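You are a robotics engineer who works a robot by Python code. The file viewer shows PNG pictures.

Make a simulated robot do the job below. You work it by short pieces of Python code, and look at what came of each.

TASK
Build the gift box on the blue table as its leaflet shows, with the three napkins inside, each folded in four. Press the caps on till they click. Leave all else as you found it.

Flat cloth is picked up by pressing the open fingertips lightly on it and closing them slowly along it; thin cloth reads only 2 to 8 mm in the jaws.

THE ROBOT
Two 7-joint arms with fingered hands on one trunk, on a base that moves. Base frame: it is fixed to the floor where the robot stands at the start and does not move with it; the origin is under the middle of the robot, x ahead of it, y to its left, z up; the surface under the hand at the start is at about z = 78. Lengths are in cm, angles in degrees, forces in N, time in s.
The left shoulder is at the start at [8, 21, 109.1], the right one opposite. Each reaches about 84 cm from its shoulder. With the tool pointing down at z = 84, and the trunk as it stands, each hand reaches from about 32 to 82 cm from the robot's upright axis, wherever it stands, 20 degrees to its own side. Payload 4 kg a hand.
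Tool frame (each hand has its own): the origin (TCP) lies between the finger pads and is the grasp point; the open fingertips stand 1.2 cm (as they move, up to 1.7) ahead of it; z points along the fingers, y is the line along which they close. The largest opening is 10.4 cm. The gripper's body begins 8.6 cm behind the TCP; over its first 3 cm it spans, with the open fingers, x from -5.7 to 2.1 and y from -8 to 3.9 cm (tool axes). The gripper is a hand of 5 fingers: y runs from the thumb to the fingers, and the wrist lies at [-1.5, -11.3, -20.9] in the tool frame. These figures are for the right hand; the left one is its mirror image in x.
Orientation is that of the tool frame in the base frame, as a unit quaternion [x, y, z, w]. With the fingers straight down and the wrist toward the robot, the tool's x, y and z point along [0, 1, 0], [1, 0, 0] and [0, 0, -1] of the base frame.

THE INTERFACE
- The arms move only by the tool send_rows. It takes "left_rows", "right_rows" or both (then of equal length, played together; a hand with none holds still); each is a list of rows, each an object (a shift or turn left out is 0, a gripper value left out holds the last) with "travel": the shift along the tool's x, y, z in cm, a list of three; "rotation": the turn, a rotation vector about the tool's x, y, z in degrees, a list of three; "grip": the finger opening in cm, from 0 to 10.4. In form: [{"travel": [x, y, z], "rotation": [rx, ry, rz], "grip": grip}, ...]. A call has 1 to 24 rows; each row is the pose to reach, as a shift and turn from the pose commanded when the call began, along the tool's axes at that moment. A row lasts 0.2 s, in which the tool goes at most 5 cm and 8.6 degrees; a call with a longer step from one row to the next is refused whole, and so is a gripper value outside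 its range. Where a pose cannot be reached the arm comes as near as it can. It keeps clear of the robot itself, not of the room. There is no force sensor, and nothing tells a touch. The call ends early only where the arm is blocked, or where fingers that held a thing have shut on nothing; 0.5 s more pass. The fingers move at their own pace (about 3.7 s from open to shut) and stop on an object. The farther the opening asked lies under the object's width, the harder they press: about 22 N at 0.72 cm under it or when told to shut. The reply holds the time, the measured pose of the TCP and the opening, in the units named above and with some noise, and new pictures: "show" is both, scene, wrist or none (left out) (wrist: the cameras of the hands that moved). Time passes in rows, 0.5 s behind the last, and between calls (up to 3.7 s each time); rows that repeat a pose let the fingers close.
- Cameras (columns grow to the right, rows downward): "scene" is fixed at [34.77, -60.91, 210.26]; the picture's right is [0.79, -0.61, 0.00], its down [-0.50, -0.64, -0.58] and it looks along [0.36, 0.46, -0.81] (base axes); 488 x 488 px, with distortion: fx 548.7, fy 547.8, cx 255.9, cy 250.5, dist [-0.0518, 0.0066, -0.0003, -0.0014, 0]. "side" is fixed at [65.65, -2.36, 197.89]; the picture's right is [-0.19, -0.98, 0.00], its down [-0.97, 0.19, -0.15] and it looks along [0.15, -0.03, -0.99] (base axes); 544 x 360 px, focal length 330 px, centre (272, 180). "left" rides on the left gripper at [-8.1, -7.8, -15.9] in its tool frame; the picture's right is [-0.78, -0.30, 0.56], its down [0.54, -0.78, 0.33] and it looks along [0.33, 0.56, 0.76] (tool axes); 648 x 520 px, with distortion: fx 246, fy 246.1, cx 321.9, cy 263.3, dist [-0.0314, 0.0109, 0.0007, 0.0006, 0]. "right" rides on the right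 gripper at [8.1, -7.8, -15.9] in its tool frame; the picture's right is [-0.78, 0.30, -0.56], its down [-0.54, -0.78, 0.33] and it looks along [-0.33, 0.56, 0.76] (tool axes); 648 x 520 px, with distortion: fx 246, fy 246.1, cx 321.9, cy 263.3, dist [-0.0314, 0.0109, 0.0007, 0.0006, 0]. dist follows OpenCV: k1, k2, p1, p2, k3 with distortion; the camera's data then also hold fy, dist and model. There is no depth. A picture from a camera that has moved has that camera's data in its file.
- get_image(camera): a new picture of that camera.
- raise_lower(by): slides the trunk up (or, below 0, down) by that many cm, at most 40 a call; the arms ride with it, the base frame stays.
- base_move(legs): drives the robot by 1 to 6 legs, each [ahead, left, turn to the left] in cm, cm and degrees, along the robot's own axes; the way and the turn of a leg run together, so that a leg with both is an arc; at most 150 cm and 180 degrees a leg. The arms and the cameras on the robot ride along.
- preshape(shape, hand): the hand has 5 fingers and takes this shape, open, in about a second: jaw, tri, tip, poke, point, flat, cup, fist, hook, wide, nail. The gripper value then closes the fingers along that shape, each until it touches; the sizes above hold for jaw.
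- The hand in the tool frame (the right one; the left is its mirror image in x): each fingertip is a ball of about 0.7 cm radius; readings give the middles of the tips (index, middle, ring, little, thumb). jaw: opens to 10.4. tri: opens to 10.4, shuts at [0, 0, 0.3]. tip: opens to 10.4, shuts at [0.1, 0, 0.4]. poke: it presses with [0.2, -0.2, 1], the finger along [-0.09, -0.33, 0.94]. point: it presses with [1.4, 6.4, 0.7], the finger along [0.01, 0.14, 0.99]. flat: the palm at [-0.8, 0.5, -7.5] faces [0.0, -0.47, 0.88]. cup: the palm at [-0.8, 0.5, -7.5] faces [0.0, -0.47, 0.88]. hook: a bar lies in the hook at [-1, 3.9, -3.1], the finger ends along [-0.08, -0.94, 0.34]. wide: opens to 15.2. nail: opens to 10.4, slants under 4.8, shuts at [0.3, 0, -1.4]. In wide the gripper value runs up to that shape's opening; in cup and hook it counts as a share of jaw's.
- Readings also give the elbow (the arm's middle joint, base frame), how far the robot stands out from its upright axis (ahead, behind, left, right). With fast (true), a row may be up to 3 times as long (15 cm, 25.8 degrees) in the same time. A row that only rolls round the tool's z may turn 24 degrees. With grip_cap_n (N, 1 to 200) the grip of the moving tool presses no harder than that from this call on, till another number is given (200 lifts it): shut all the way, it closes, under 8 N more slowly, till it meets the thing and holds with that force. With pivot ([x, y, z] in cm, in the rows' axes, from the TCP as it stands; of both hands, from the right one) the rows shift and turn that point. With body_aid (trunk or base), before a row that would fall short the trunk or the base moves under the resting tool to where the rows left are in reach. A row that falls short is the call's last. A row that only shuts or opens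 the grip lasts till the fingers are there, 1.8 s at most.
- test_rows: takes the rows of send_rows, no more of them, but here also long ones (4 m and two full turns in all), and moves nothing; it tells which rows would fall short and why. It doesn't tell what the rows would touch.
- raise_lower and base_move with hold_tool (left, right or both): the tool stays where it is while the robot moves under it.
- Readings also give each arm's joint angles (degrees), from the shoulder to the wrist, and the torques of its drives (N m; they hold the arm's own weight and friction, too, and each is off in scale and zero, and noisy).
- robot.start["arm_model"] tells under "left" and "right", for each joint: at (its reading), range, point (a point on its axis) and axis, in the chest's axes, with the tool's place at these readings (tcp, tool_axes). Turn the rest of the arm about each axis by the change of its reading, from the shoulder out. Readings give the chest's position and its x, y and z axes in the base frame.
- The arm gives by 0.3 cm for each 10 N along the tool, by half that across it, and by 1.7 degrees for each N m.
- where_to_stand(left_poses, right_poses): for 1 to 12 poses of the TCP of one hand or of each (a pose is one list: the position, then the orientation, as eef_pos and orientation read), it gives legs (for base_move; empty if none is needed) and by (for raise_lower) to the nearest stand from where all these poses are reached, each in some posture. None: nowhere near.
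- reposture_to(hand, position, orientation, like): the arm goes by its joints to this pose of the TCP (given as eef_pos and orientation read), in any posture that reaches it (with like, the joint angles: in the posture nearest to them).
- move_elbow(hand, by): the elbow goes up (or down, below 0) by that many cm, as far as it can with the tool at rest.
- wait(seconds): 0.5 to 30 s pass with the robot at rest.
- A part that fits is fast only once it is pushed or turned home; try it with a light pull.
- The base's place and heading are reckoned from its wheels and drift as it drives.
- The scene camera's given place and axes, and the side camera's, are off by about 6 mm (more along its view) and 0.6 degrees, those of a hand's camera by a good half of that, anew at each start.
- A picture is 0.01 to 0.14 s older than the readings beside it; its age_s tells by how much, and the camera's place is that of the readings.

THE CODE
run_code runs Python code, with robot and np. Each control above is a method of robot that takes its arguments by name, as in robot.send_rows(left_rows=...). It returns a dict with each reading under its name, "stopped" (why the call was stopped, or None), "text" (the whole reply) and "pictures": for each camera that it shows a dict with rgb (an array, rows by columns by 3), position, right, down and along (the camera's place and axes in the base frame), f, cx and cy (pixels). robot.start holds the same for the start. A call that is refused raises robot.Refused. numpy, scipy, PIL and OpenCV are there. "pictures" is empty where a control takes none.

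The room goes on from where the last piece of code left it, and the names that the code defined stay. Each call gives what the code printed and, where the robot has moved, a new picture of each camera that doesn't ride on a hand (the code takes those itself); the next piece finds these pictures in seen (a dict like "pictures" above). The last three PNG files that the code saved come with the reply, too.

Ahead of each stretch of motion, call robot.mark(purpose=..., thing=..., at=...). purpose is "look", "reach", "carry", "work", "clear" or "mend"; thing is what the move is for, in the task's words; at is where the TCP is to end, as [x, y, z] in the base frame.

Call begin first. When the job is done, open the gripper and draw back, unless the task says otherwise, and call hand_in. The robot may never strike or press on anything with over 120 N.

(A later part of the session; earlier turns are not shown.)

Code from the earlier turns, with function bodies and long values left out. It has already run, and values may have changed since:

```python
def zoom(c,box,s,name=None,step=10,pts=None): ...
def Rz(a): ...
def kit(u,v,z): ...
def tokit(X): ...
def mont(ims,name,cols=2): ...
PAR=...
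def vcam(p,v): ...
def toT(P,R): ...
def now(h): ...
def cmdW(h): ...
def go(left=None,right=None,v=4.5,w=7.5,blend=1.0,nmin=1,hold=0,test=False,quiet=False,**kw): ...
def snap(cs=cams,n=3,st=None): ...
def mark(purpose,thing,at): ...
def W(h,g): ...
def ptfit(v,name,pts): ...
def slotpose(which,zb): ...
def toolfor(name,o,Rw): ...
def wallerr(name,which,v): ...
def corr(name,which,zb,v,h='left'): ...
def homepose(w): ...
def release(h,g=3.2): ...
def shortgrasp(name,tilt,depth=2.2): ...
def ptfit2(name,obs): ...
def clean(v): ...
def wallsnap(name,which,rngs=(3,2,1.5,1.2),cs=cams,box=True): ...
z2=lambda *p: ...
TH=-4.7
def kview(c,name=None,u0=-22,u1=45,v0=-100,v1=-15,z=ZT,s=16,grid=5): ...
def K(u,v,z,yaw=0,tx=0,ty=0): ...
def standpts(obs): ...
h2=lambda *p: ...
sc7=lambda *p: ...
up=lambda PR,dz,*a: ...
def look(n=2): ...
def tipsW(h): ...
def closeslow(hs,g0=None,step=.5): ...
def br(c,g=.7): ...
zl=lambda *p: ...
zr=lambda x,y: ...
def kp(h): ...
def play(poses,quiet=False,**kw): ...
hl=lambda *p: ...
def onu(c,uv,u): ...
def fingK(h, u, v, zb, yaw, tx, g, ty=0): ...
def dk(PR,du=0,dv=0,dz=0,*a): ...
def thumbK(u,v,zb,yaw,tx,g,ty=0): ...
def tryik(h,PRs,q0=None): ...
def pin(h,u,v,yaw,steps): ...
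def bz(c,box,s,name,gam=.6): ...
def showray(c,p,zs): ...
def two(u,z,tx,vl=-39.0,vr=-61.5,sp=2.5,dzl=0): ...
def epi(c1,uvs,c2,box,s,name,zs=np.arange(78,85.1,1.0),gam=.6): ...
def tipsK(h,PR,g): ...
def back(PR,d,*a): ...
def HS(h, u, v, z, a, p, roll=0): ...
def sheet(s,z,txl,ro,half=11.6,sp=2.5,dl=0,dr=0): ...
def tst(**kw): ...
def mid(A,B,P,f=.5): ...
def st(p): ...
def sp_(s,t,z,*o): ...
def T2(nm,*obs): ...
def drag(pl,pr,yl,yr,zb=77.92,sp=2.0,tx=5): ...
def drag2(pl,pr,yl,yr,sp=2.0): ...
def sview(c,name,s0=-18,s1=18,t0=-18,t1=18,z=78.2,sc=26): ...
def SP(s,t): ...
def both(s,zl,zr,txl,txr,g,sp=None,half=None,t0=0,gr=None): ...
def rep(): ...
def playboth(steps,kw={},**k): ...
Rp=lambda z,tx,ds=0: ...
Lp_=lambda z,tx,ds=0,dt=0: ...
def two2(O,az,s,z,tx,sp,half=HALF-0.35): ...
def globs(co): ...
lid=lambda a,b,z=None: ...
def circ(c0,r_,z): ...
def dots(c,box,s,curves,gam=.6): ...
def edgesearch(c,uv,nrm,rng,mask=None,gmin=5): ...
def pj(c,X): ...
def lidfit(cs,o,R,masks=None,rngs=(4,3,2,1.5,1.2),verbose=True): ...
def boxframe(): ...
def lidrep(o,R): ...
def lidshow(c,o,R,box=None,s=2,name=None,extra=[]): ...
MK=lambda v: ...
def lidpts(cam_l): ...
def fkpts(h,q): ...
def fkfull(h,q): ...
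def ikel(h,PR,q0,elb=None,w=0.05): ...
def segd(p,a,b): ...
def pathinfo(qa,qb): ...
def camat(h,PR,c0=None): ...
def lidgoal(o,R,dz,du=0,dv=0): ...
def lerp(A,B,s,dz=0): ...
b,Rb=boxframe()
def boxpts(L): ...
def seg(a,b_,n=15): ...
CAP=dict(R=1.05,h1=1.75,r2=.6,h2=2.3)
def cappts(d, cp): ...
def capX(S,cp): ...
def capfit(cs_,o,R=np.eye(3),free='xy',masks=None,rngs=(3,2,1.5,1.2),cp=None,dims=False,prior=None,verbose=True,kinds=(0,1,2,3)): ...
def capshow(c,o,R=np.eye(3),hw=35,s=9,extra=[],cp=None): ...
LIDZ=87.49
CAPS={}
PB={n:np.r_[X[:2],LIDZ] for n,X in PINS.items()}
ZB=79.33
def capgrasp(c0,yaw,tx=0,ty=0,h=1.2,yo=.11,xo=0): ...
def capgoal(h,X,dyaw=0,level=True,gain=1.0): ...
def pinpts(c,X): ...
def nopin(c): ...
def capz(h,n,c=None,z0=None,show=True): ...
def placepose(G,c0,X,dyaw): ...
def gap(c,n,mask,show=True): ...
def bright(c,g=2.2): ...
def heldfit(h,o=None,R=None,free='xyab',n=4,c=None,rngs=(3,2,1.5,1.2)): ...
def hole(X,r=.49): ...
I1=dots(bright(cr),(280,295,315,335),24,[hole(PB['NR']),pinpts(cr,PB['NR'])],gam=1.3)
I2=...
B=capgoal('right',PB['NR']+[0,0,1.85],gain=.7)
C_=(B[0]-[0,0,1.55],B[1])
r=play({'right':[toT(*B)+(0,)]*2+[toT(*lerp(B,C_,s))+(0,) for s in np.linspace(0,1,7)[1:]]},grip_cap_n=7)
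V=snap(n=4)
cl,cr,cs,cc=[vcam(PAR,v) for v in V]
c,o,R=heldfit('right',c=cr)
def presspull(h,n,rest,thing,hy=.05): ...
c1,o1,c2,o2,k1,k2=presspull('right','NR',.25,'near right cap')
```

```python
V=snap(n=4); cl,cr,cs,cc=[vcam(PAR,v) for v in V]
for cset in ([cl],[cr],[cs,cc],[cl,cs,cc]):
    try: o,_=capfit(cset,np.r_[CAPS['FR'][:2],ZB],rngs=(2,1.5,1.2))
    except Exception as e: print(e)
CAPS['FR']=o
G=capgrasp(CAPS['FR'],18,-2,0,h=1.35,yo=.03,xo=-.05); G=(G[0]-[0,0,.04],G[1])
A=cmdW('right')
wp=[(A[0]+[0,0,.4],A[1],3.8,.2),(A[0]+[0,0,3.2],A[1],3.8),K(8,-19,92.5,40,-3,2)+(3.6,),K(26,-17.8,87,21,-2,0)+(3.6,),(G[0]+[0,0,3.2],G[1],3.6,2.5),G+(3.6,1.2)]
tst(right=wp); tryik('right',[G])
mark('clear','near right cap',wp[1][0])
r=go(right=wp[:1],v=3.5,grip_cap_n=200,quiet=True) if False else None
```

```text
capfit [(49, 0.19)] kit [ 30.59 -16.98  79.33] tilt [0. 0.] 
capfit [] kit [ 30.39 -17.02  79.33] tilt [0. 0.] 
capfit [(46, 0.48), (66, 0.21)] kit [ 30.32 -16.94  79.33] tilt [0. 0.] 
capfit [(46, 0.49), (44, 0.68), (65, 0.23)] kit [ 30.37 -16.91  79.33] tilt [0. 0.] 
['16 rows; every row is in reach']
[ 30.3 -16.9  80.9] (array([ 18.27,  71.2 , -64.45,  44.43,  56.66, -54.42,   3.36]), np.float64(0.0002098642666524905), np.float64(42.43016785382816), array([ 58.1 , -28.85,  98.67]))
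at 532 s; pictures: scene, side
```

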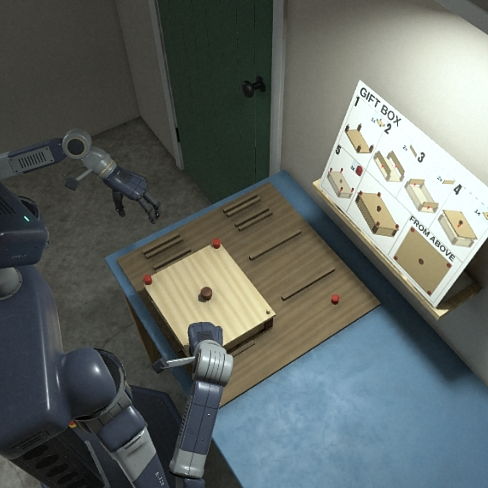

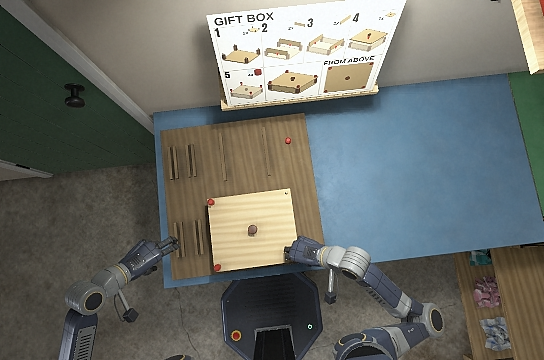

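```python
A=cmdW('right')
r=play({'right':[toT(A[0]+np.array([0,0,d]),A[1])+(3.7,) for d in (0,.05,.3,1.0,2.2)]},grip_cap_n=200,quiet=True); print(r['right_opening'])
mark('reach','far right cap',G[0])
r=go(right=wp[1:],v=3.5); print(r['right_fingertips'],fkpts('right',r['right_joint angles'])[3])
CR=look(4)[1]; o,_=capfit([bright(CR)],CAPS['FR'],rngs=(4,3,2,1.5,1.2))
P,R=now('right'); print('cap axis at 1.35 in tool',R.T@(o+[0,0,1.35]-P))
capshow(CR,o,hw=70,s=7).save('a.png')
```

```text
3.77
t=538.5 stopped=None
 right: uvz=[ 30.46 -16.81  81.15] err=[0.14 0.07 0.2 ] open=3.7 q=[19, 67, -70, 42, 58, -46, 3]
[[0.81, 2.48, 0.38], [-0.9, 2.62, 0.36], [-2.51, -0.71, -5.68], [-3.65, -0.79, -6.19], [0.11, -2.65, 0.3]] [ -8.51 -34.25 103.21]
capfit [(50, 0.57)] kit [ 30.32 -17.1   79.33] tilt [0. 0.] 
cap axis at 1.35 in tool [-0.24 -0.24  0.46]
at 538 s; pictures: scene, side, a.png
```

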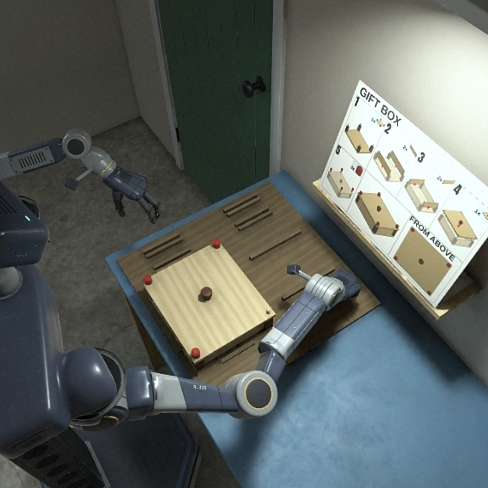

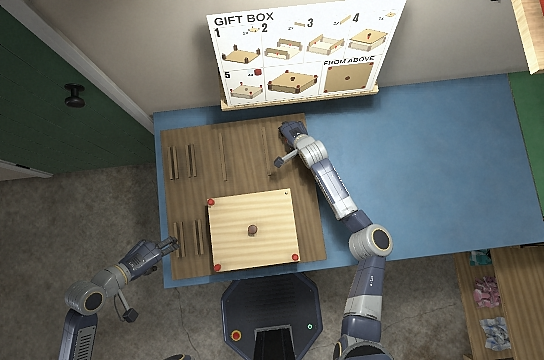

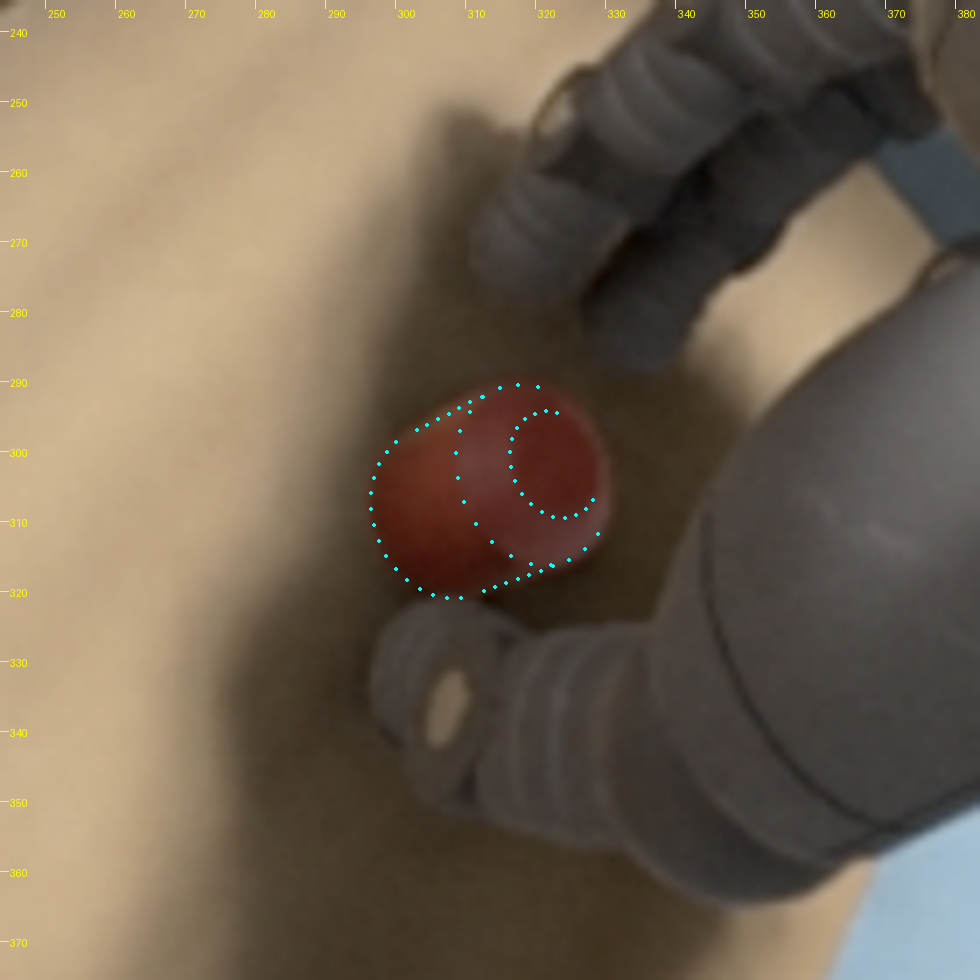

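```python
A=cmdW('right'); B=(A[0]+A[1]@np.array([-.1,-.25,.12]),A[1])
r=play({'right':[toT(*B)+(3.3,)]+[toT(*B)+(0,)]*6},grip_cap_n=7); print(r['right_fingertips'])
c,o,R=heldfit('right',np.r_[o[:2],ZB],np.eye(3),n=6)
capshow(bright(c),o,R,hw=45,s=11).save('a.png')
CL=look(4)[0]; o_,R_=lidfit([CL],b+np.array([0,0,1.]),Rb,[MK(V[0])],rngs=(2.5,2,1.5,1.2)); lidrep(o_,R_)
print(tokit(o_+R_@np.array([10.5,-12.5,0])),tokit(PB['FR']),tokit(o_+R_@np.array([-10.5,-12.5,0])),tokit(PB['NR']))
lidshow(CL,o_,R_,name='b.png');
```

```text
t=541.7 stopped=None
 right: uvz=[ 30.18 -16.96  80.97] err=[0.07 0.08 0.15] open=1.33 q=[19, 66, -70, 43, 58, -46, 3]
[[0.97, 1.11, 0.44], [-0.87, 1.23, 0.43], [-2.48, -0.5, -6.5], [-3.73, -0.59, -6.96], [-0.02, -1.61, 0.18]]
capfit [(35, 0.25)] kit [ 30.24 -17.01  79.33] tilt [ 0.5 -4.4] 
  bottom in tool [-0.07 -0.03  1.64] axis [-0.07  0.03 -1.  ]
lidfit [(257, 0.23)]
 lid top centre in box frame [0.14 0.   0.93] rot [-0.03 -0.27  0.02]
[ 10.68 -13.52  87.48] [ 10.57 -13.51  87.49] [-10.32 -13.78  87.38] [-10.21 -13.82  87.49]
at 542 s; pictures: scene, side, a.png, b.png
```

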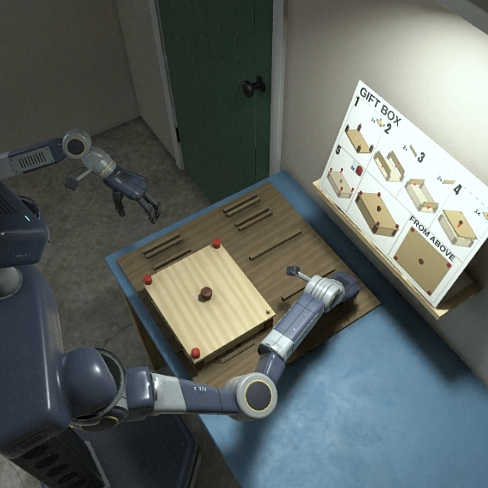

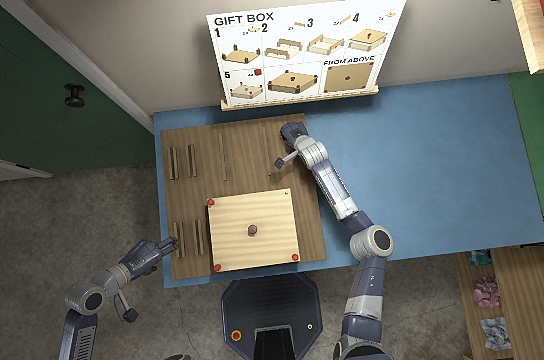

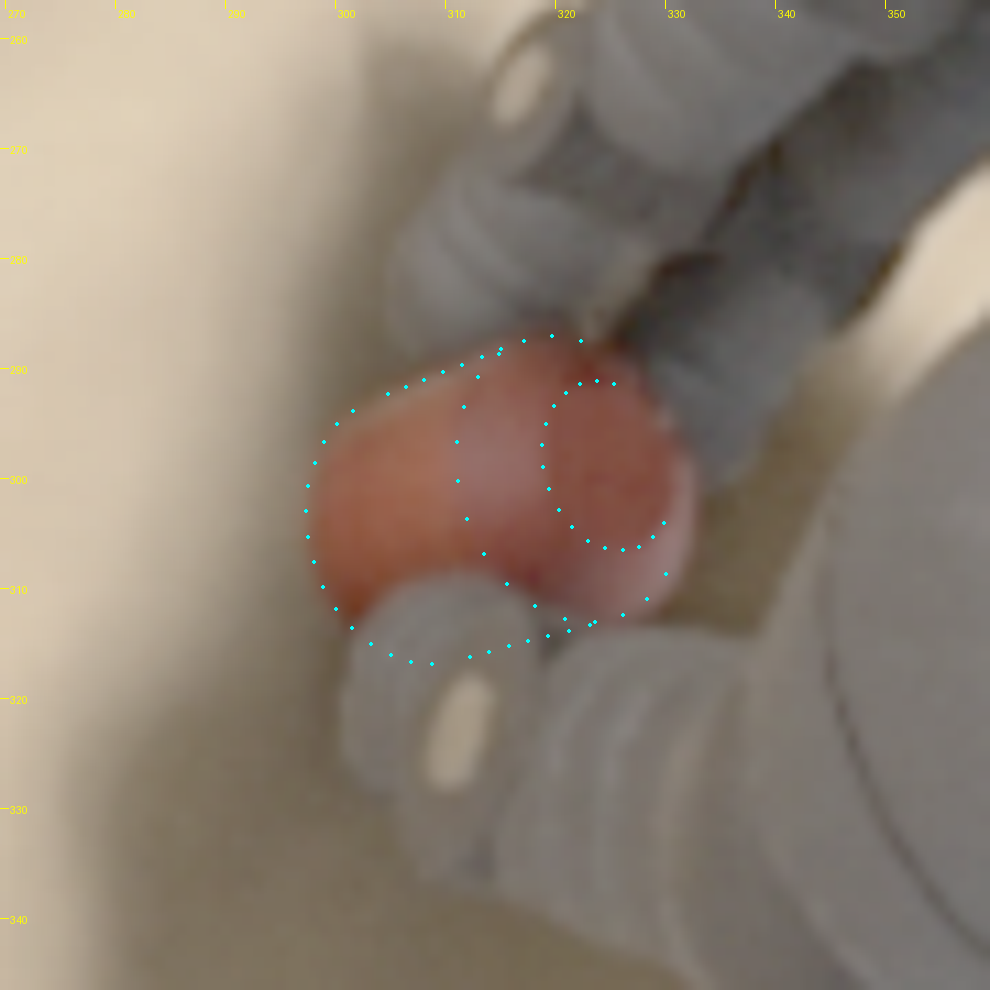

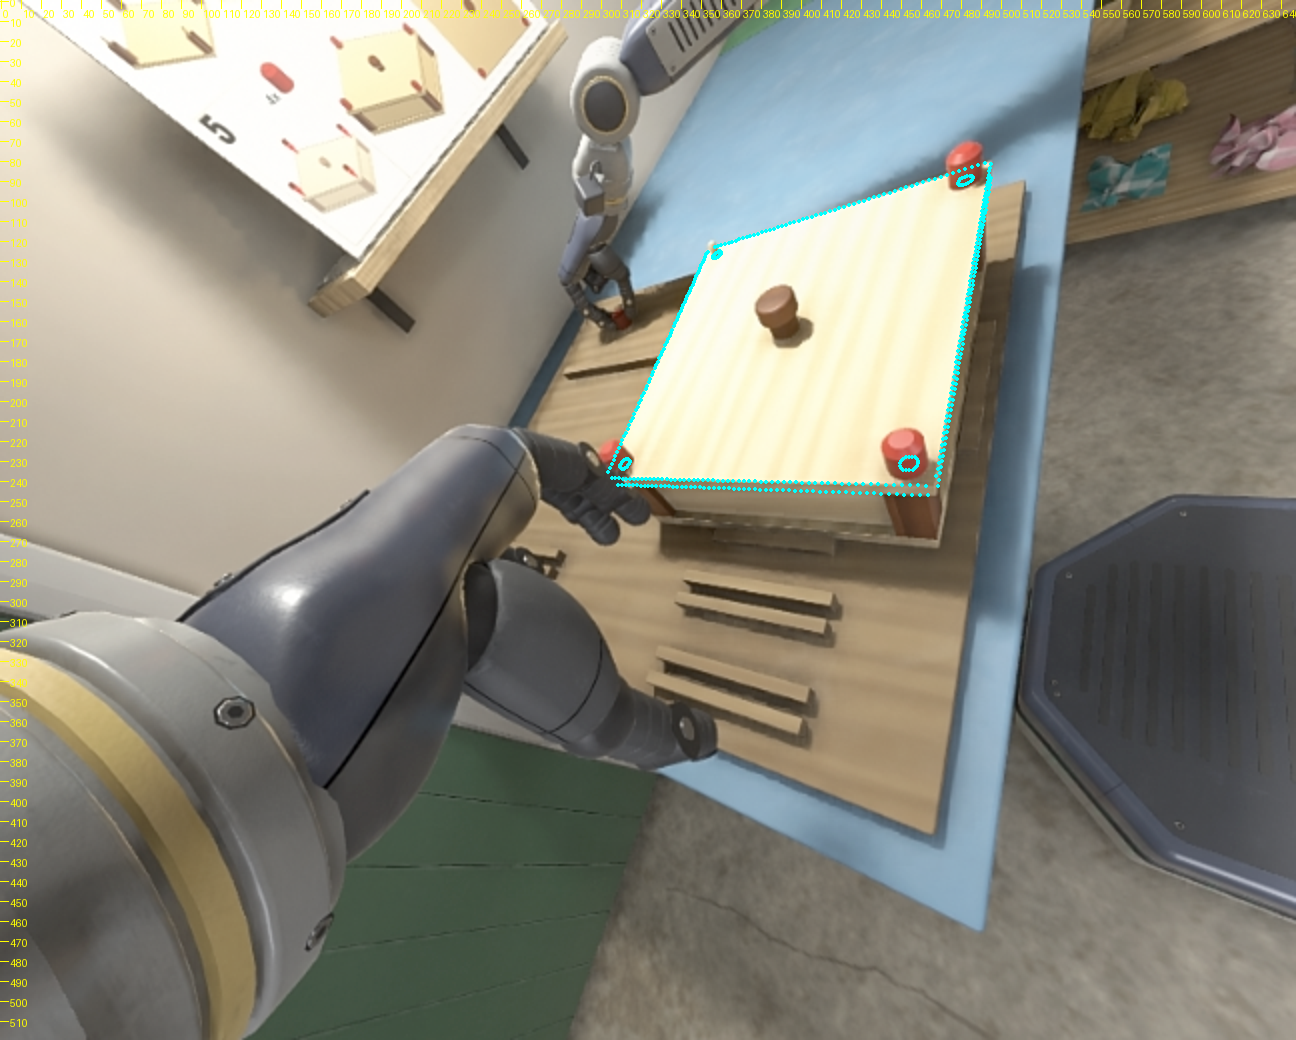

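```python
PB['FR']=kit(10.72,-13.55,LIDZ)
A=cmdW('right'); Hv=capgoal('right',PB['FR']+[0,0,2.3],dyaw=0,gain=.7); print(tokit(Hv[0]))
m1=lerp(A,Hv,.18); m1=(np.r_[m1[0][:2],86.5],m1[1]); m2=lerp(A,Hv,.68); m2=(np.r_[m2[0][:2],92.6],m2[1])
wp=[(A[0]+[0,0,1.5],A[1],0,1),m1+(0,),m2+(0,),Hv+(0,2)]
tst(right=wp)
mark('carry','far right cap',Hv[0]-[0,0,2.3])
r=go(right=wp,v=3,grip_cap_n=7); print(r['right_fingertips'])
V=snap(n=6); cl,cr,cs,cc=[vcam(PAR,v) for v in V]
c,o,R=heldfit('right',c=cr)
print('cap bottom - pin base',np.round(Rz(TH).T@(o-PB['FR']),2))
I1=dots(bright(cr),(275,275,335,335),14,[hole(PB['FR']),pinpts(cr,PB['FR']),o+capX(cappts(R.T@(cr['position']-o),CAP),CAP)[0]@R.T],gam=1.3)
x,y=pj(cl,PB['FR'][None])[0].round().astype(int)
I2=dots(cl,(x-20,y-28,x+15,y+7),24,[hole(PB['FR']),pinpts(cl,PB['FR']),o+capX(cappts(R.T@(cl['position']-o),CAP),CAP)[0]@R.T],gam=1)
mont([I1,I2],'a.png')
for c_ in (cr,cl):
    p0=pj(c_,PB['FR'][None])[0]; print(p0,[np.round(pj(c_,(PB['FR']+Rz(TH)@np.array(d))[None])[0]-p0,2) for d in ([.1,0,0],[0,.1,0],[0,0,.1])])
```

```text
[ 10.58 -13.49  91.27]
['9 rows; every row is in reach']
t=544.4 stopped=None
 right: uvz=[ 10.57 -13.44  91.42] err=[-0.01  0.06  0.15] open=1.37 q=[41, 66, -79, 105, 42, -77, 39]
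[[0.97, 1.11, 0.44], [-0.87, 1.23, 0.43], [-2.49, -0.33, -6.65], [-3.73, -0.58, -7.12], [0.13, -1.66, 0.31]]
capfit [(42, 0.36)] kit [ 10.63 -13.62  89.79] tilt [ 0.1 -0.4] 
  bottom in tool [-0.11 -0.06  1.64] axis [-0.06  0.03 -1.  ]
cap bottom - pin base [-0.09 -0.07  2.3 ]
[293.46 308.7 ] [array([ 0.62, -0.75]), array([-0.71, -0.8 ]), array([ 0.58, -0.21])]
[357.75 126.87] [array([-0.43,  0.13]), array([-0.16,  0.34]), array([-0.21, -0.43])]
at 544 s; pictures: scene, side, a.png
```

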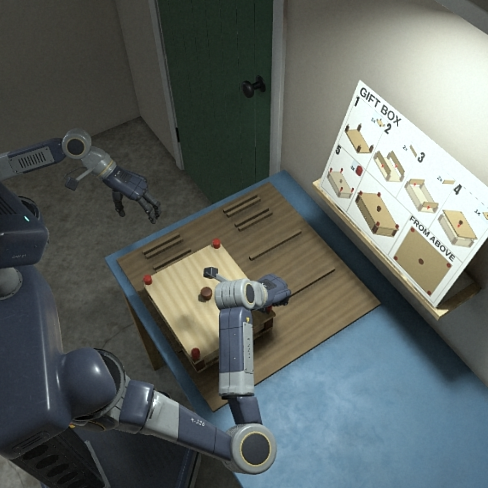

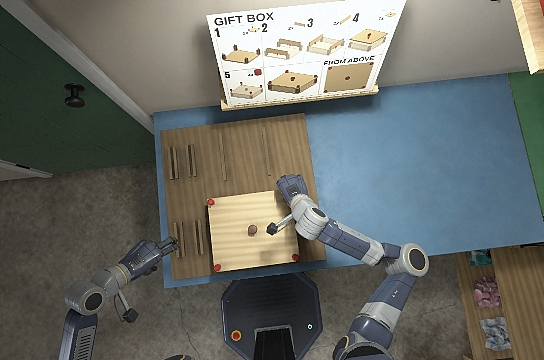

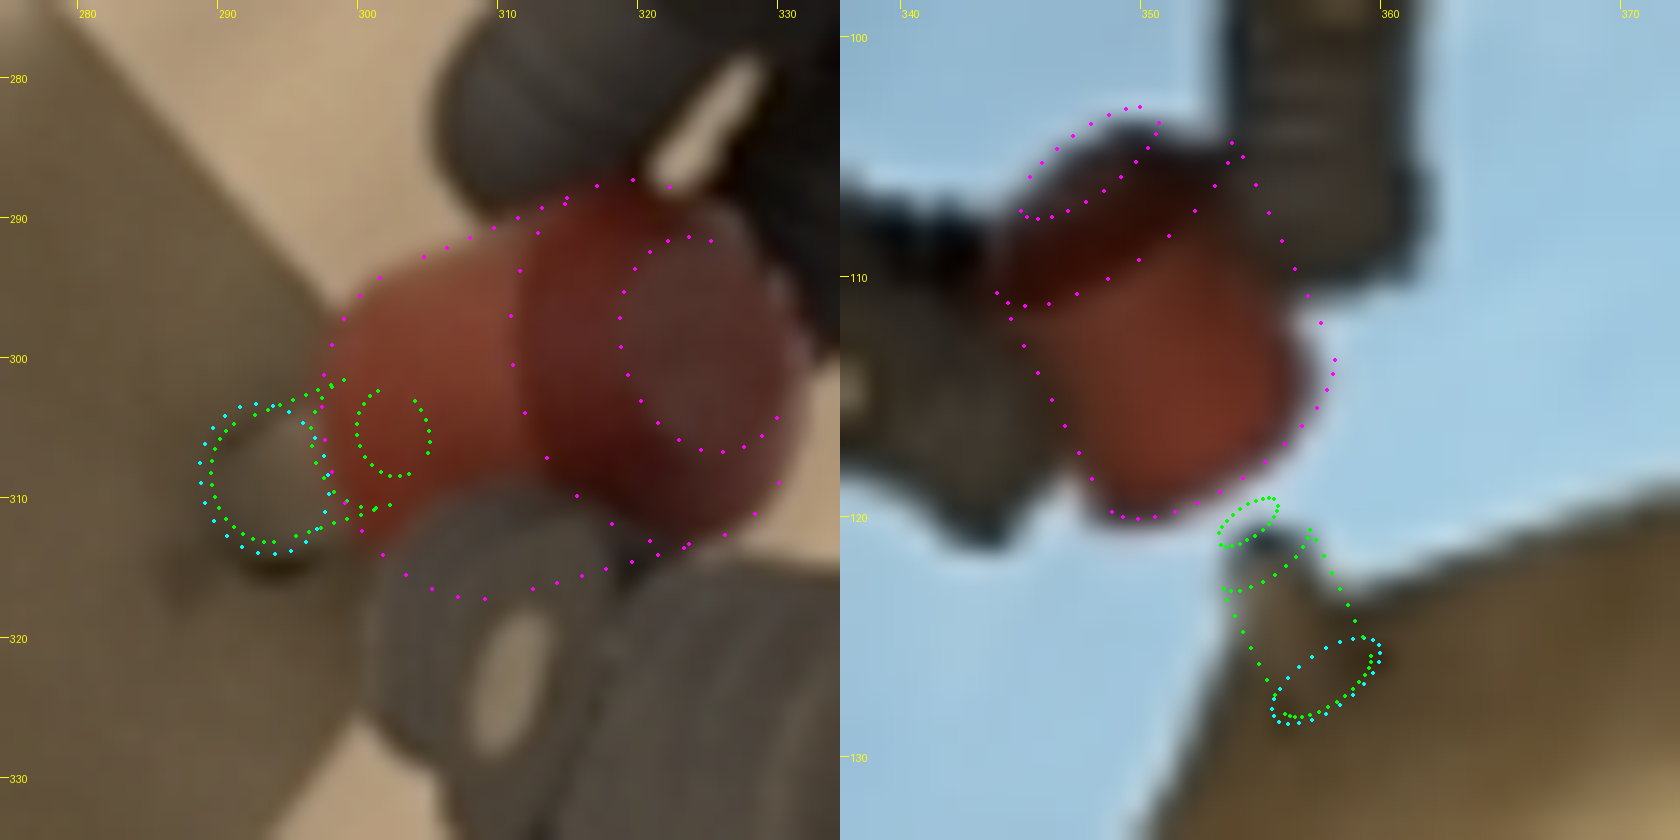

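```python
PB['FR']=PB['FR']+Rz(TH)@np.array([-.07,-.085,0])
A=cmdW('right'); B=capgoal('right',PB['FR']+[0,0,1.85],level=False); C_=(B[0]-[0,0,1.55],B[1])
r=play({'right':[toT(*B)+(0,)]+[toT(*lerp(B,C_,s))+(0,) for s in np.linspace(0,1,7)[1:]]},grip_cap_n=7); print(r['right_fingertips'],r['right_joint torques'])
V=snap(n=4); cl,cr,cs,cc=[vcam(PAR,v) for v in V]
c,o,R=heldfit('right',c=cr); print('cap bottom - pin base',np.round(Rz(TH).T@(o-PB['FR']),2))
mont([capshow(cr,o,R,hw=50,s=9),zoom(cl,(335,98,375,138),22)],'a.png')
```

```text
t=546.1 stopped=None
 right: uvz=[ 10.64 -13.48  89.43] err=[0.04 0.03 0.16] open=1.37 q=[42, 64, -81, 104, 39, -75, 38]
[[0.97, 1.11, 0.44], [-0.87, 1.23, 0.43], [-2.49, -0.33, -6.65], [-3.73, -0.58, -7.12], [0.13, -1.66, 0.31]] [1.05, 9.72, 6.62, 1.45, -0.87, 1.01, 0.12]
capfit [(39, 0.27)] kit [ 10.67 -13.57  87.8 ] tilt [ 0.4 -3. ] 
  bottom in tool [-0.01 -0.05  1.64] axis [-0.11  0.02 -0.99]
cap bottom - pin base [0.02 0.07 0.31]
at 546 s; pictures: scene, side, a.png
```

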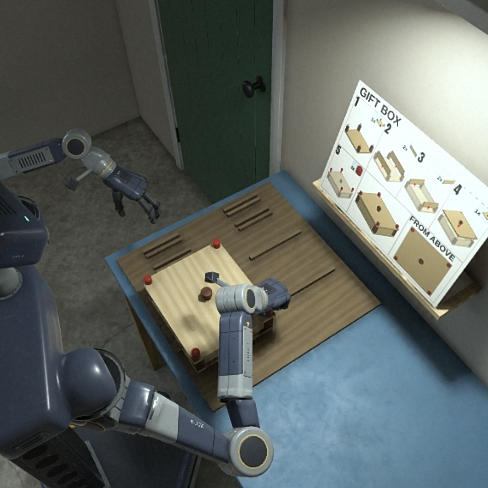

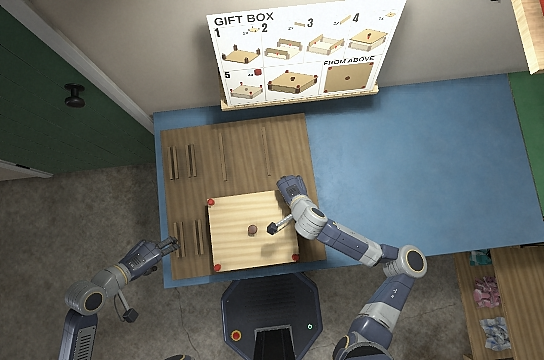

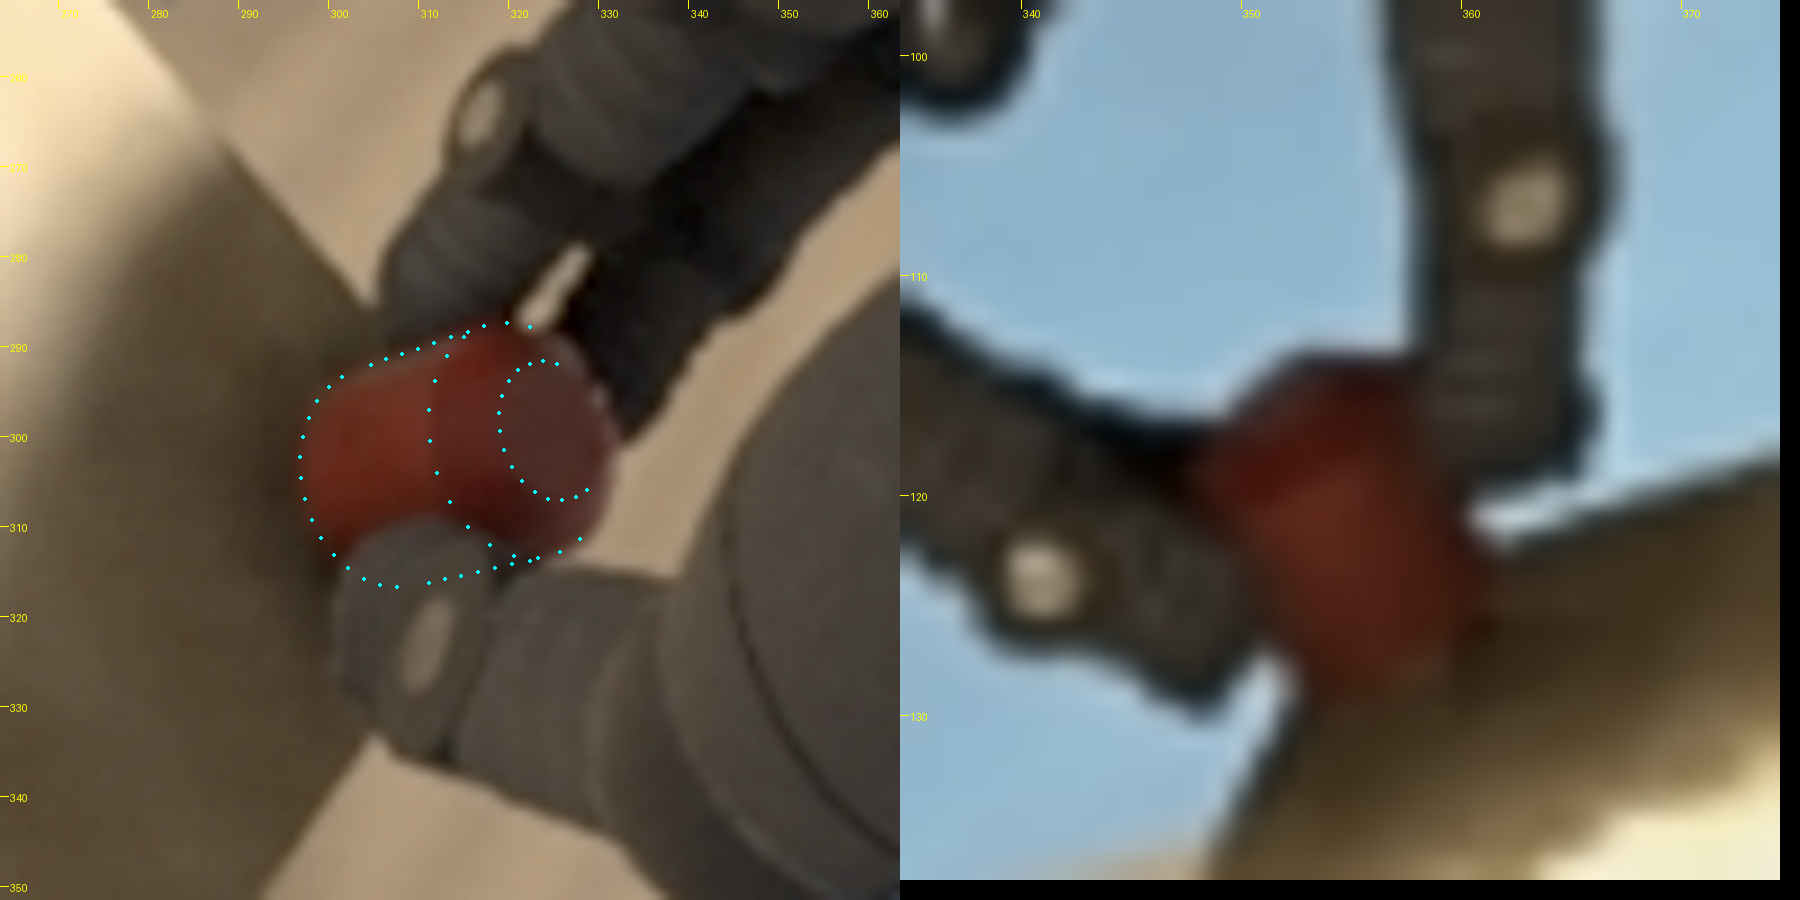

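```python
c1,o1,c2,o2,k1,k2=presspull('right','FR',.3,'far right cap',hy=.13)
mont([capshow(c1,o1,hw=45,s=7),capshow(c2,o2,hw=45,s=7),zoom(k1[0],(335,98,375,138),15),zoom(k2[0],(335,98,375,138),15)],'a.png')
```

```text
t=547.9 stopped=None
 right: uvz=[ 10.68 -13.37  88.69] err=[0.07 0.14 1.31] open=1.15 q=[42, 62, -83, 103, 38, -73, 38]
[[0.83, 1.0, 0.38], [-1.01, 0.98, 0.23]] [0.31, -1.46, 0.35] [0.76, 5.18, -2.47, -3.8, 0.97, -0.64, -0.08]
FR cap bottom over lid [0.07 0.06 0.06]  in tool z 1.14
t=549.8 stopped=None
 right: uvz=[ 10.63 -13.44  89.67] err=[ 0.02  0.07 -0.03] open=1.18 q=[41, 64, -81, 104, 40, -76, 38]
[[0.87, 1.13, 0.43], [-0.85, 1.2, 0.49]] [0.15, -1.77, 0.24] [0.61, 11.02, 8.69, 2.41, -0.84, 1.1, 0.11]
FR cap bottom over lid [0.01 0.   0.03]  in tool z 2.17
at 550 s; pictures: scene, side, a.png
```

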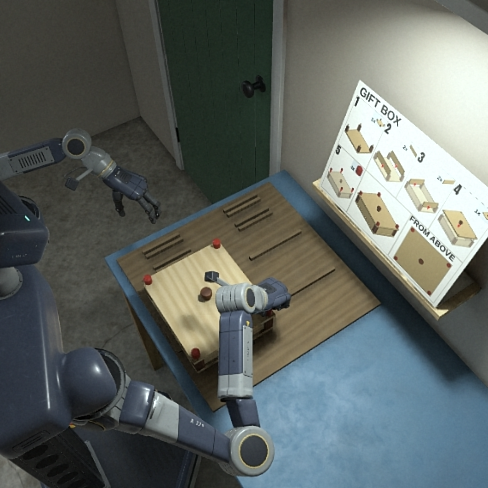

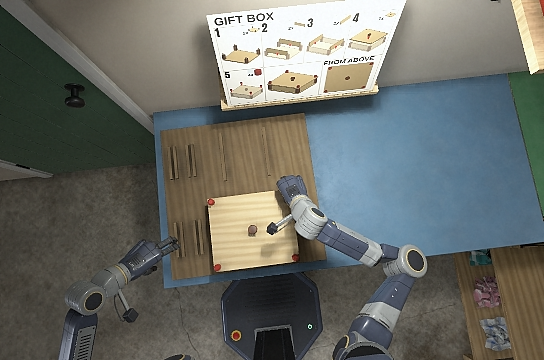

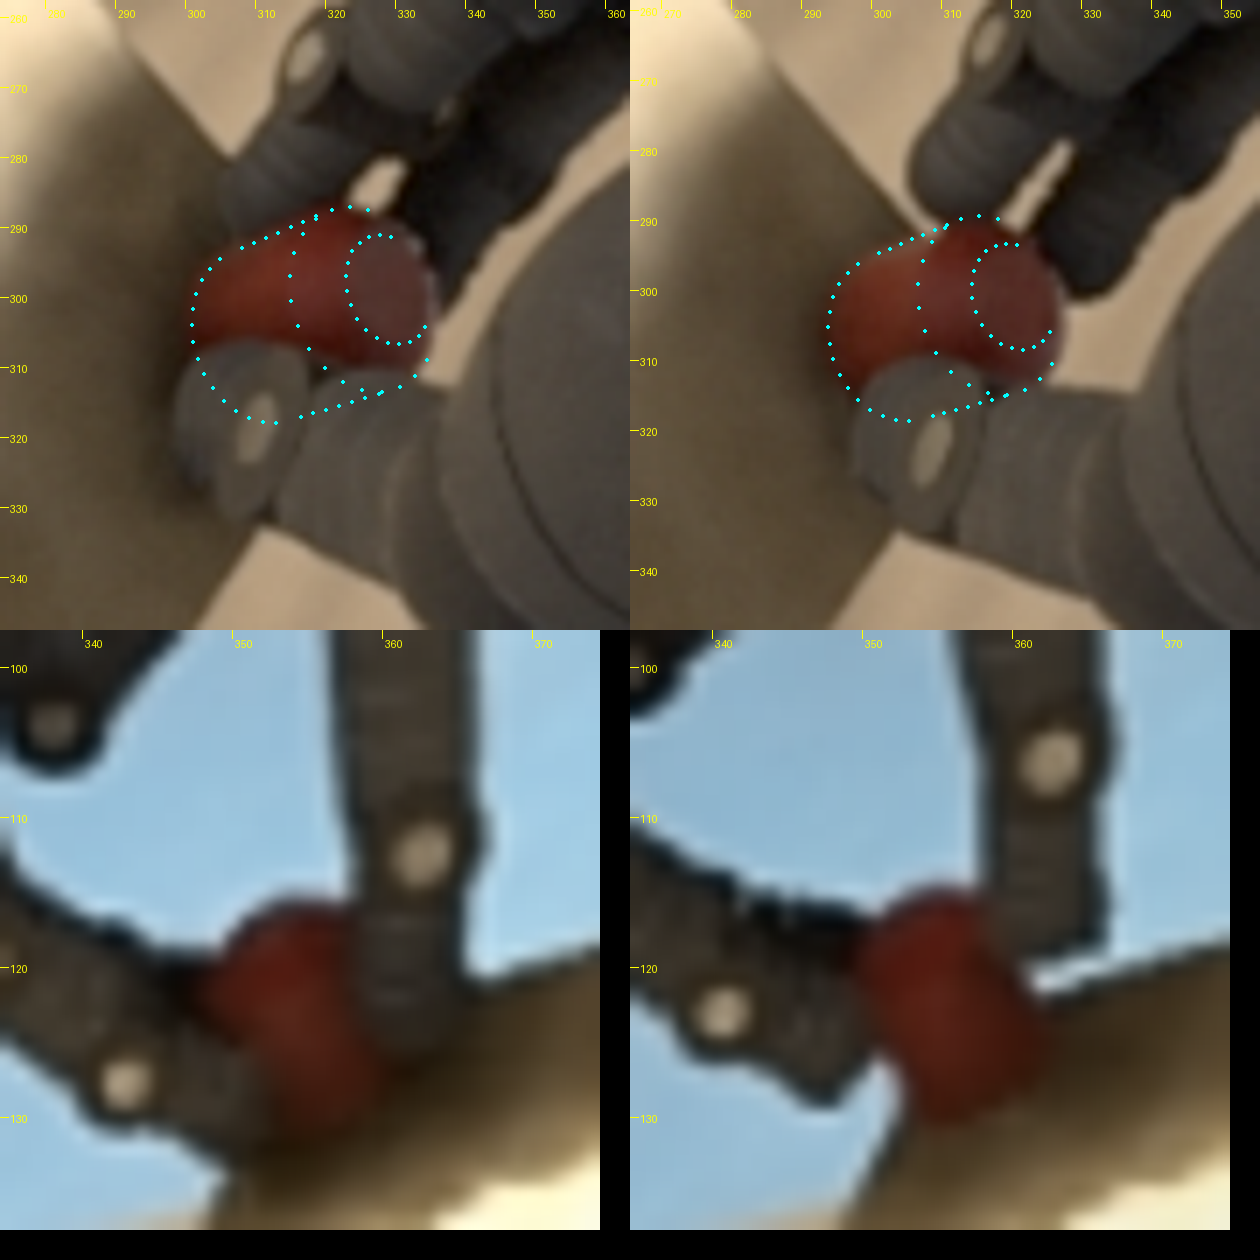

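```python
A=cmdW('right'); RR=K(0,-29,97,50,-7,0)
mark('clear','far right cap',RR[0])
r=play({'right':[toT(A[0]+np.array([0,0,d]),A[1])+(5,) for d in (-.1,-.1,.1,.8,2.0)]},grip_cap_n=200,quiet=True); print(r['right_opening'])
r=go(right=[(A[0]+[0,0,4],A[1],7),RR+(8,)],v=3.5)
V=snap(n=8); cl,cr,cs,cc=[vcam(PAR,v) for v in V]
b,Rb=boxframe(); ims=[]
for c,v in ((cl,V[0]),(cr,V[1])):
    o,R=lidfit([c],b+np.array([.14,0,1.]),Rb,[MK(v)],rngs=(2.5,2,1.5,1.2)); lidrep(o,R)
    for n in ('NL','FL','NR','FR'):
        X=o+R@np.array([10.5*(1 if n[0]=='F' else -1),12.5*(1 if n[1]=='L' else -1),0])
        oz,_=capfit([c],X,R,free='z',masks=[MK(v)] if False else None,rngs=(2,1.5,1.2),verbose=False); print(' ',n,'gap',round(float(oz[2]-X[2]),2))
        ims.append(capshow(c,X,R,hw=22,s=10))
mont(ims,'a.png',4)
zoom(cr,(20,0,420,340),4).save('b.png'); zoom(cl,(250,40,560,330),4).save('c.png')
```

```text
4.92
t=553.3 stopped=None
 right: uvz=[ -0.01 -29.01  97.  ] err=[-0.01 -0.01  0.  ] open=8.1 q=[83, 63, -68, 110, 93, -80, -30]
lidfit [(262, 0.23)]
 lid top centre in box frame [0.09 0.   0.94] rot [-0.03 -0.2  -0.17]
  NL gap 0.01
  FL gap 0.13
  NR gap 0.02
  FR gap 0.03
lidfit [(306, 0.18)]
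 lid top centre in box frame [ 0.1  -0.08  1.04] rot [ 0.06 -0.13 -0.46]
  NL gap 0.1
  FL gap 0.12
  NR gap 0.15
  FR gap 0.16
at 553 s; pictures: scene, side, a.png, b.png, c.png
```

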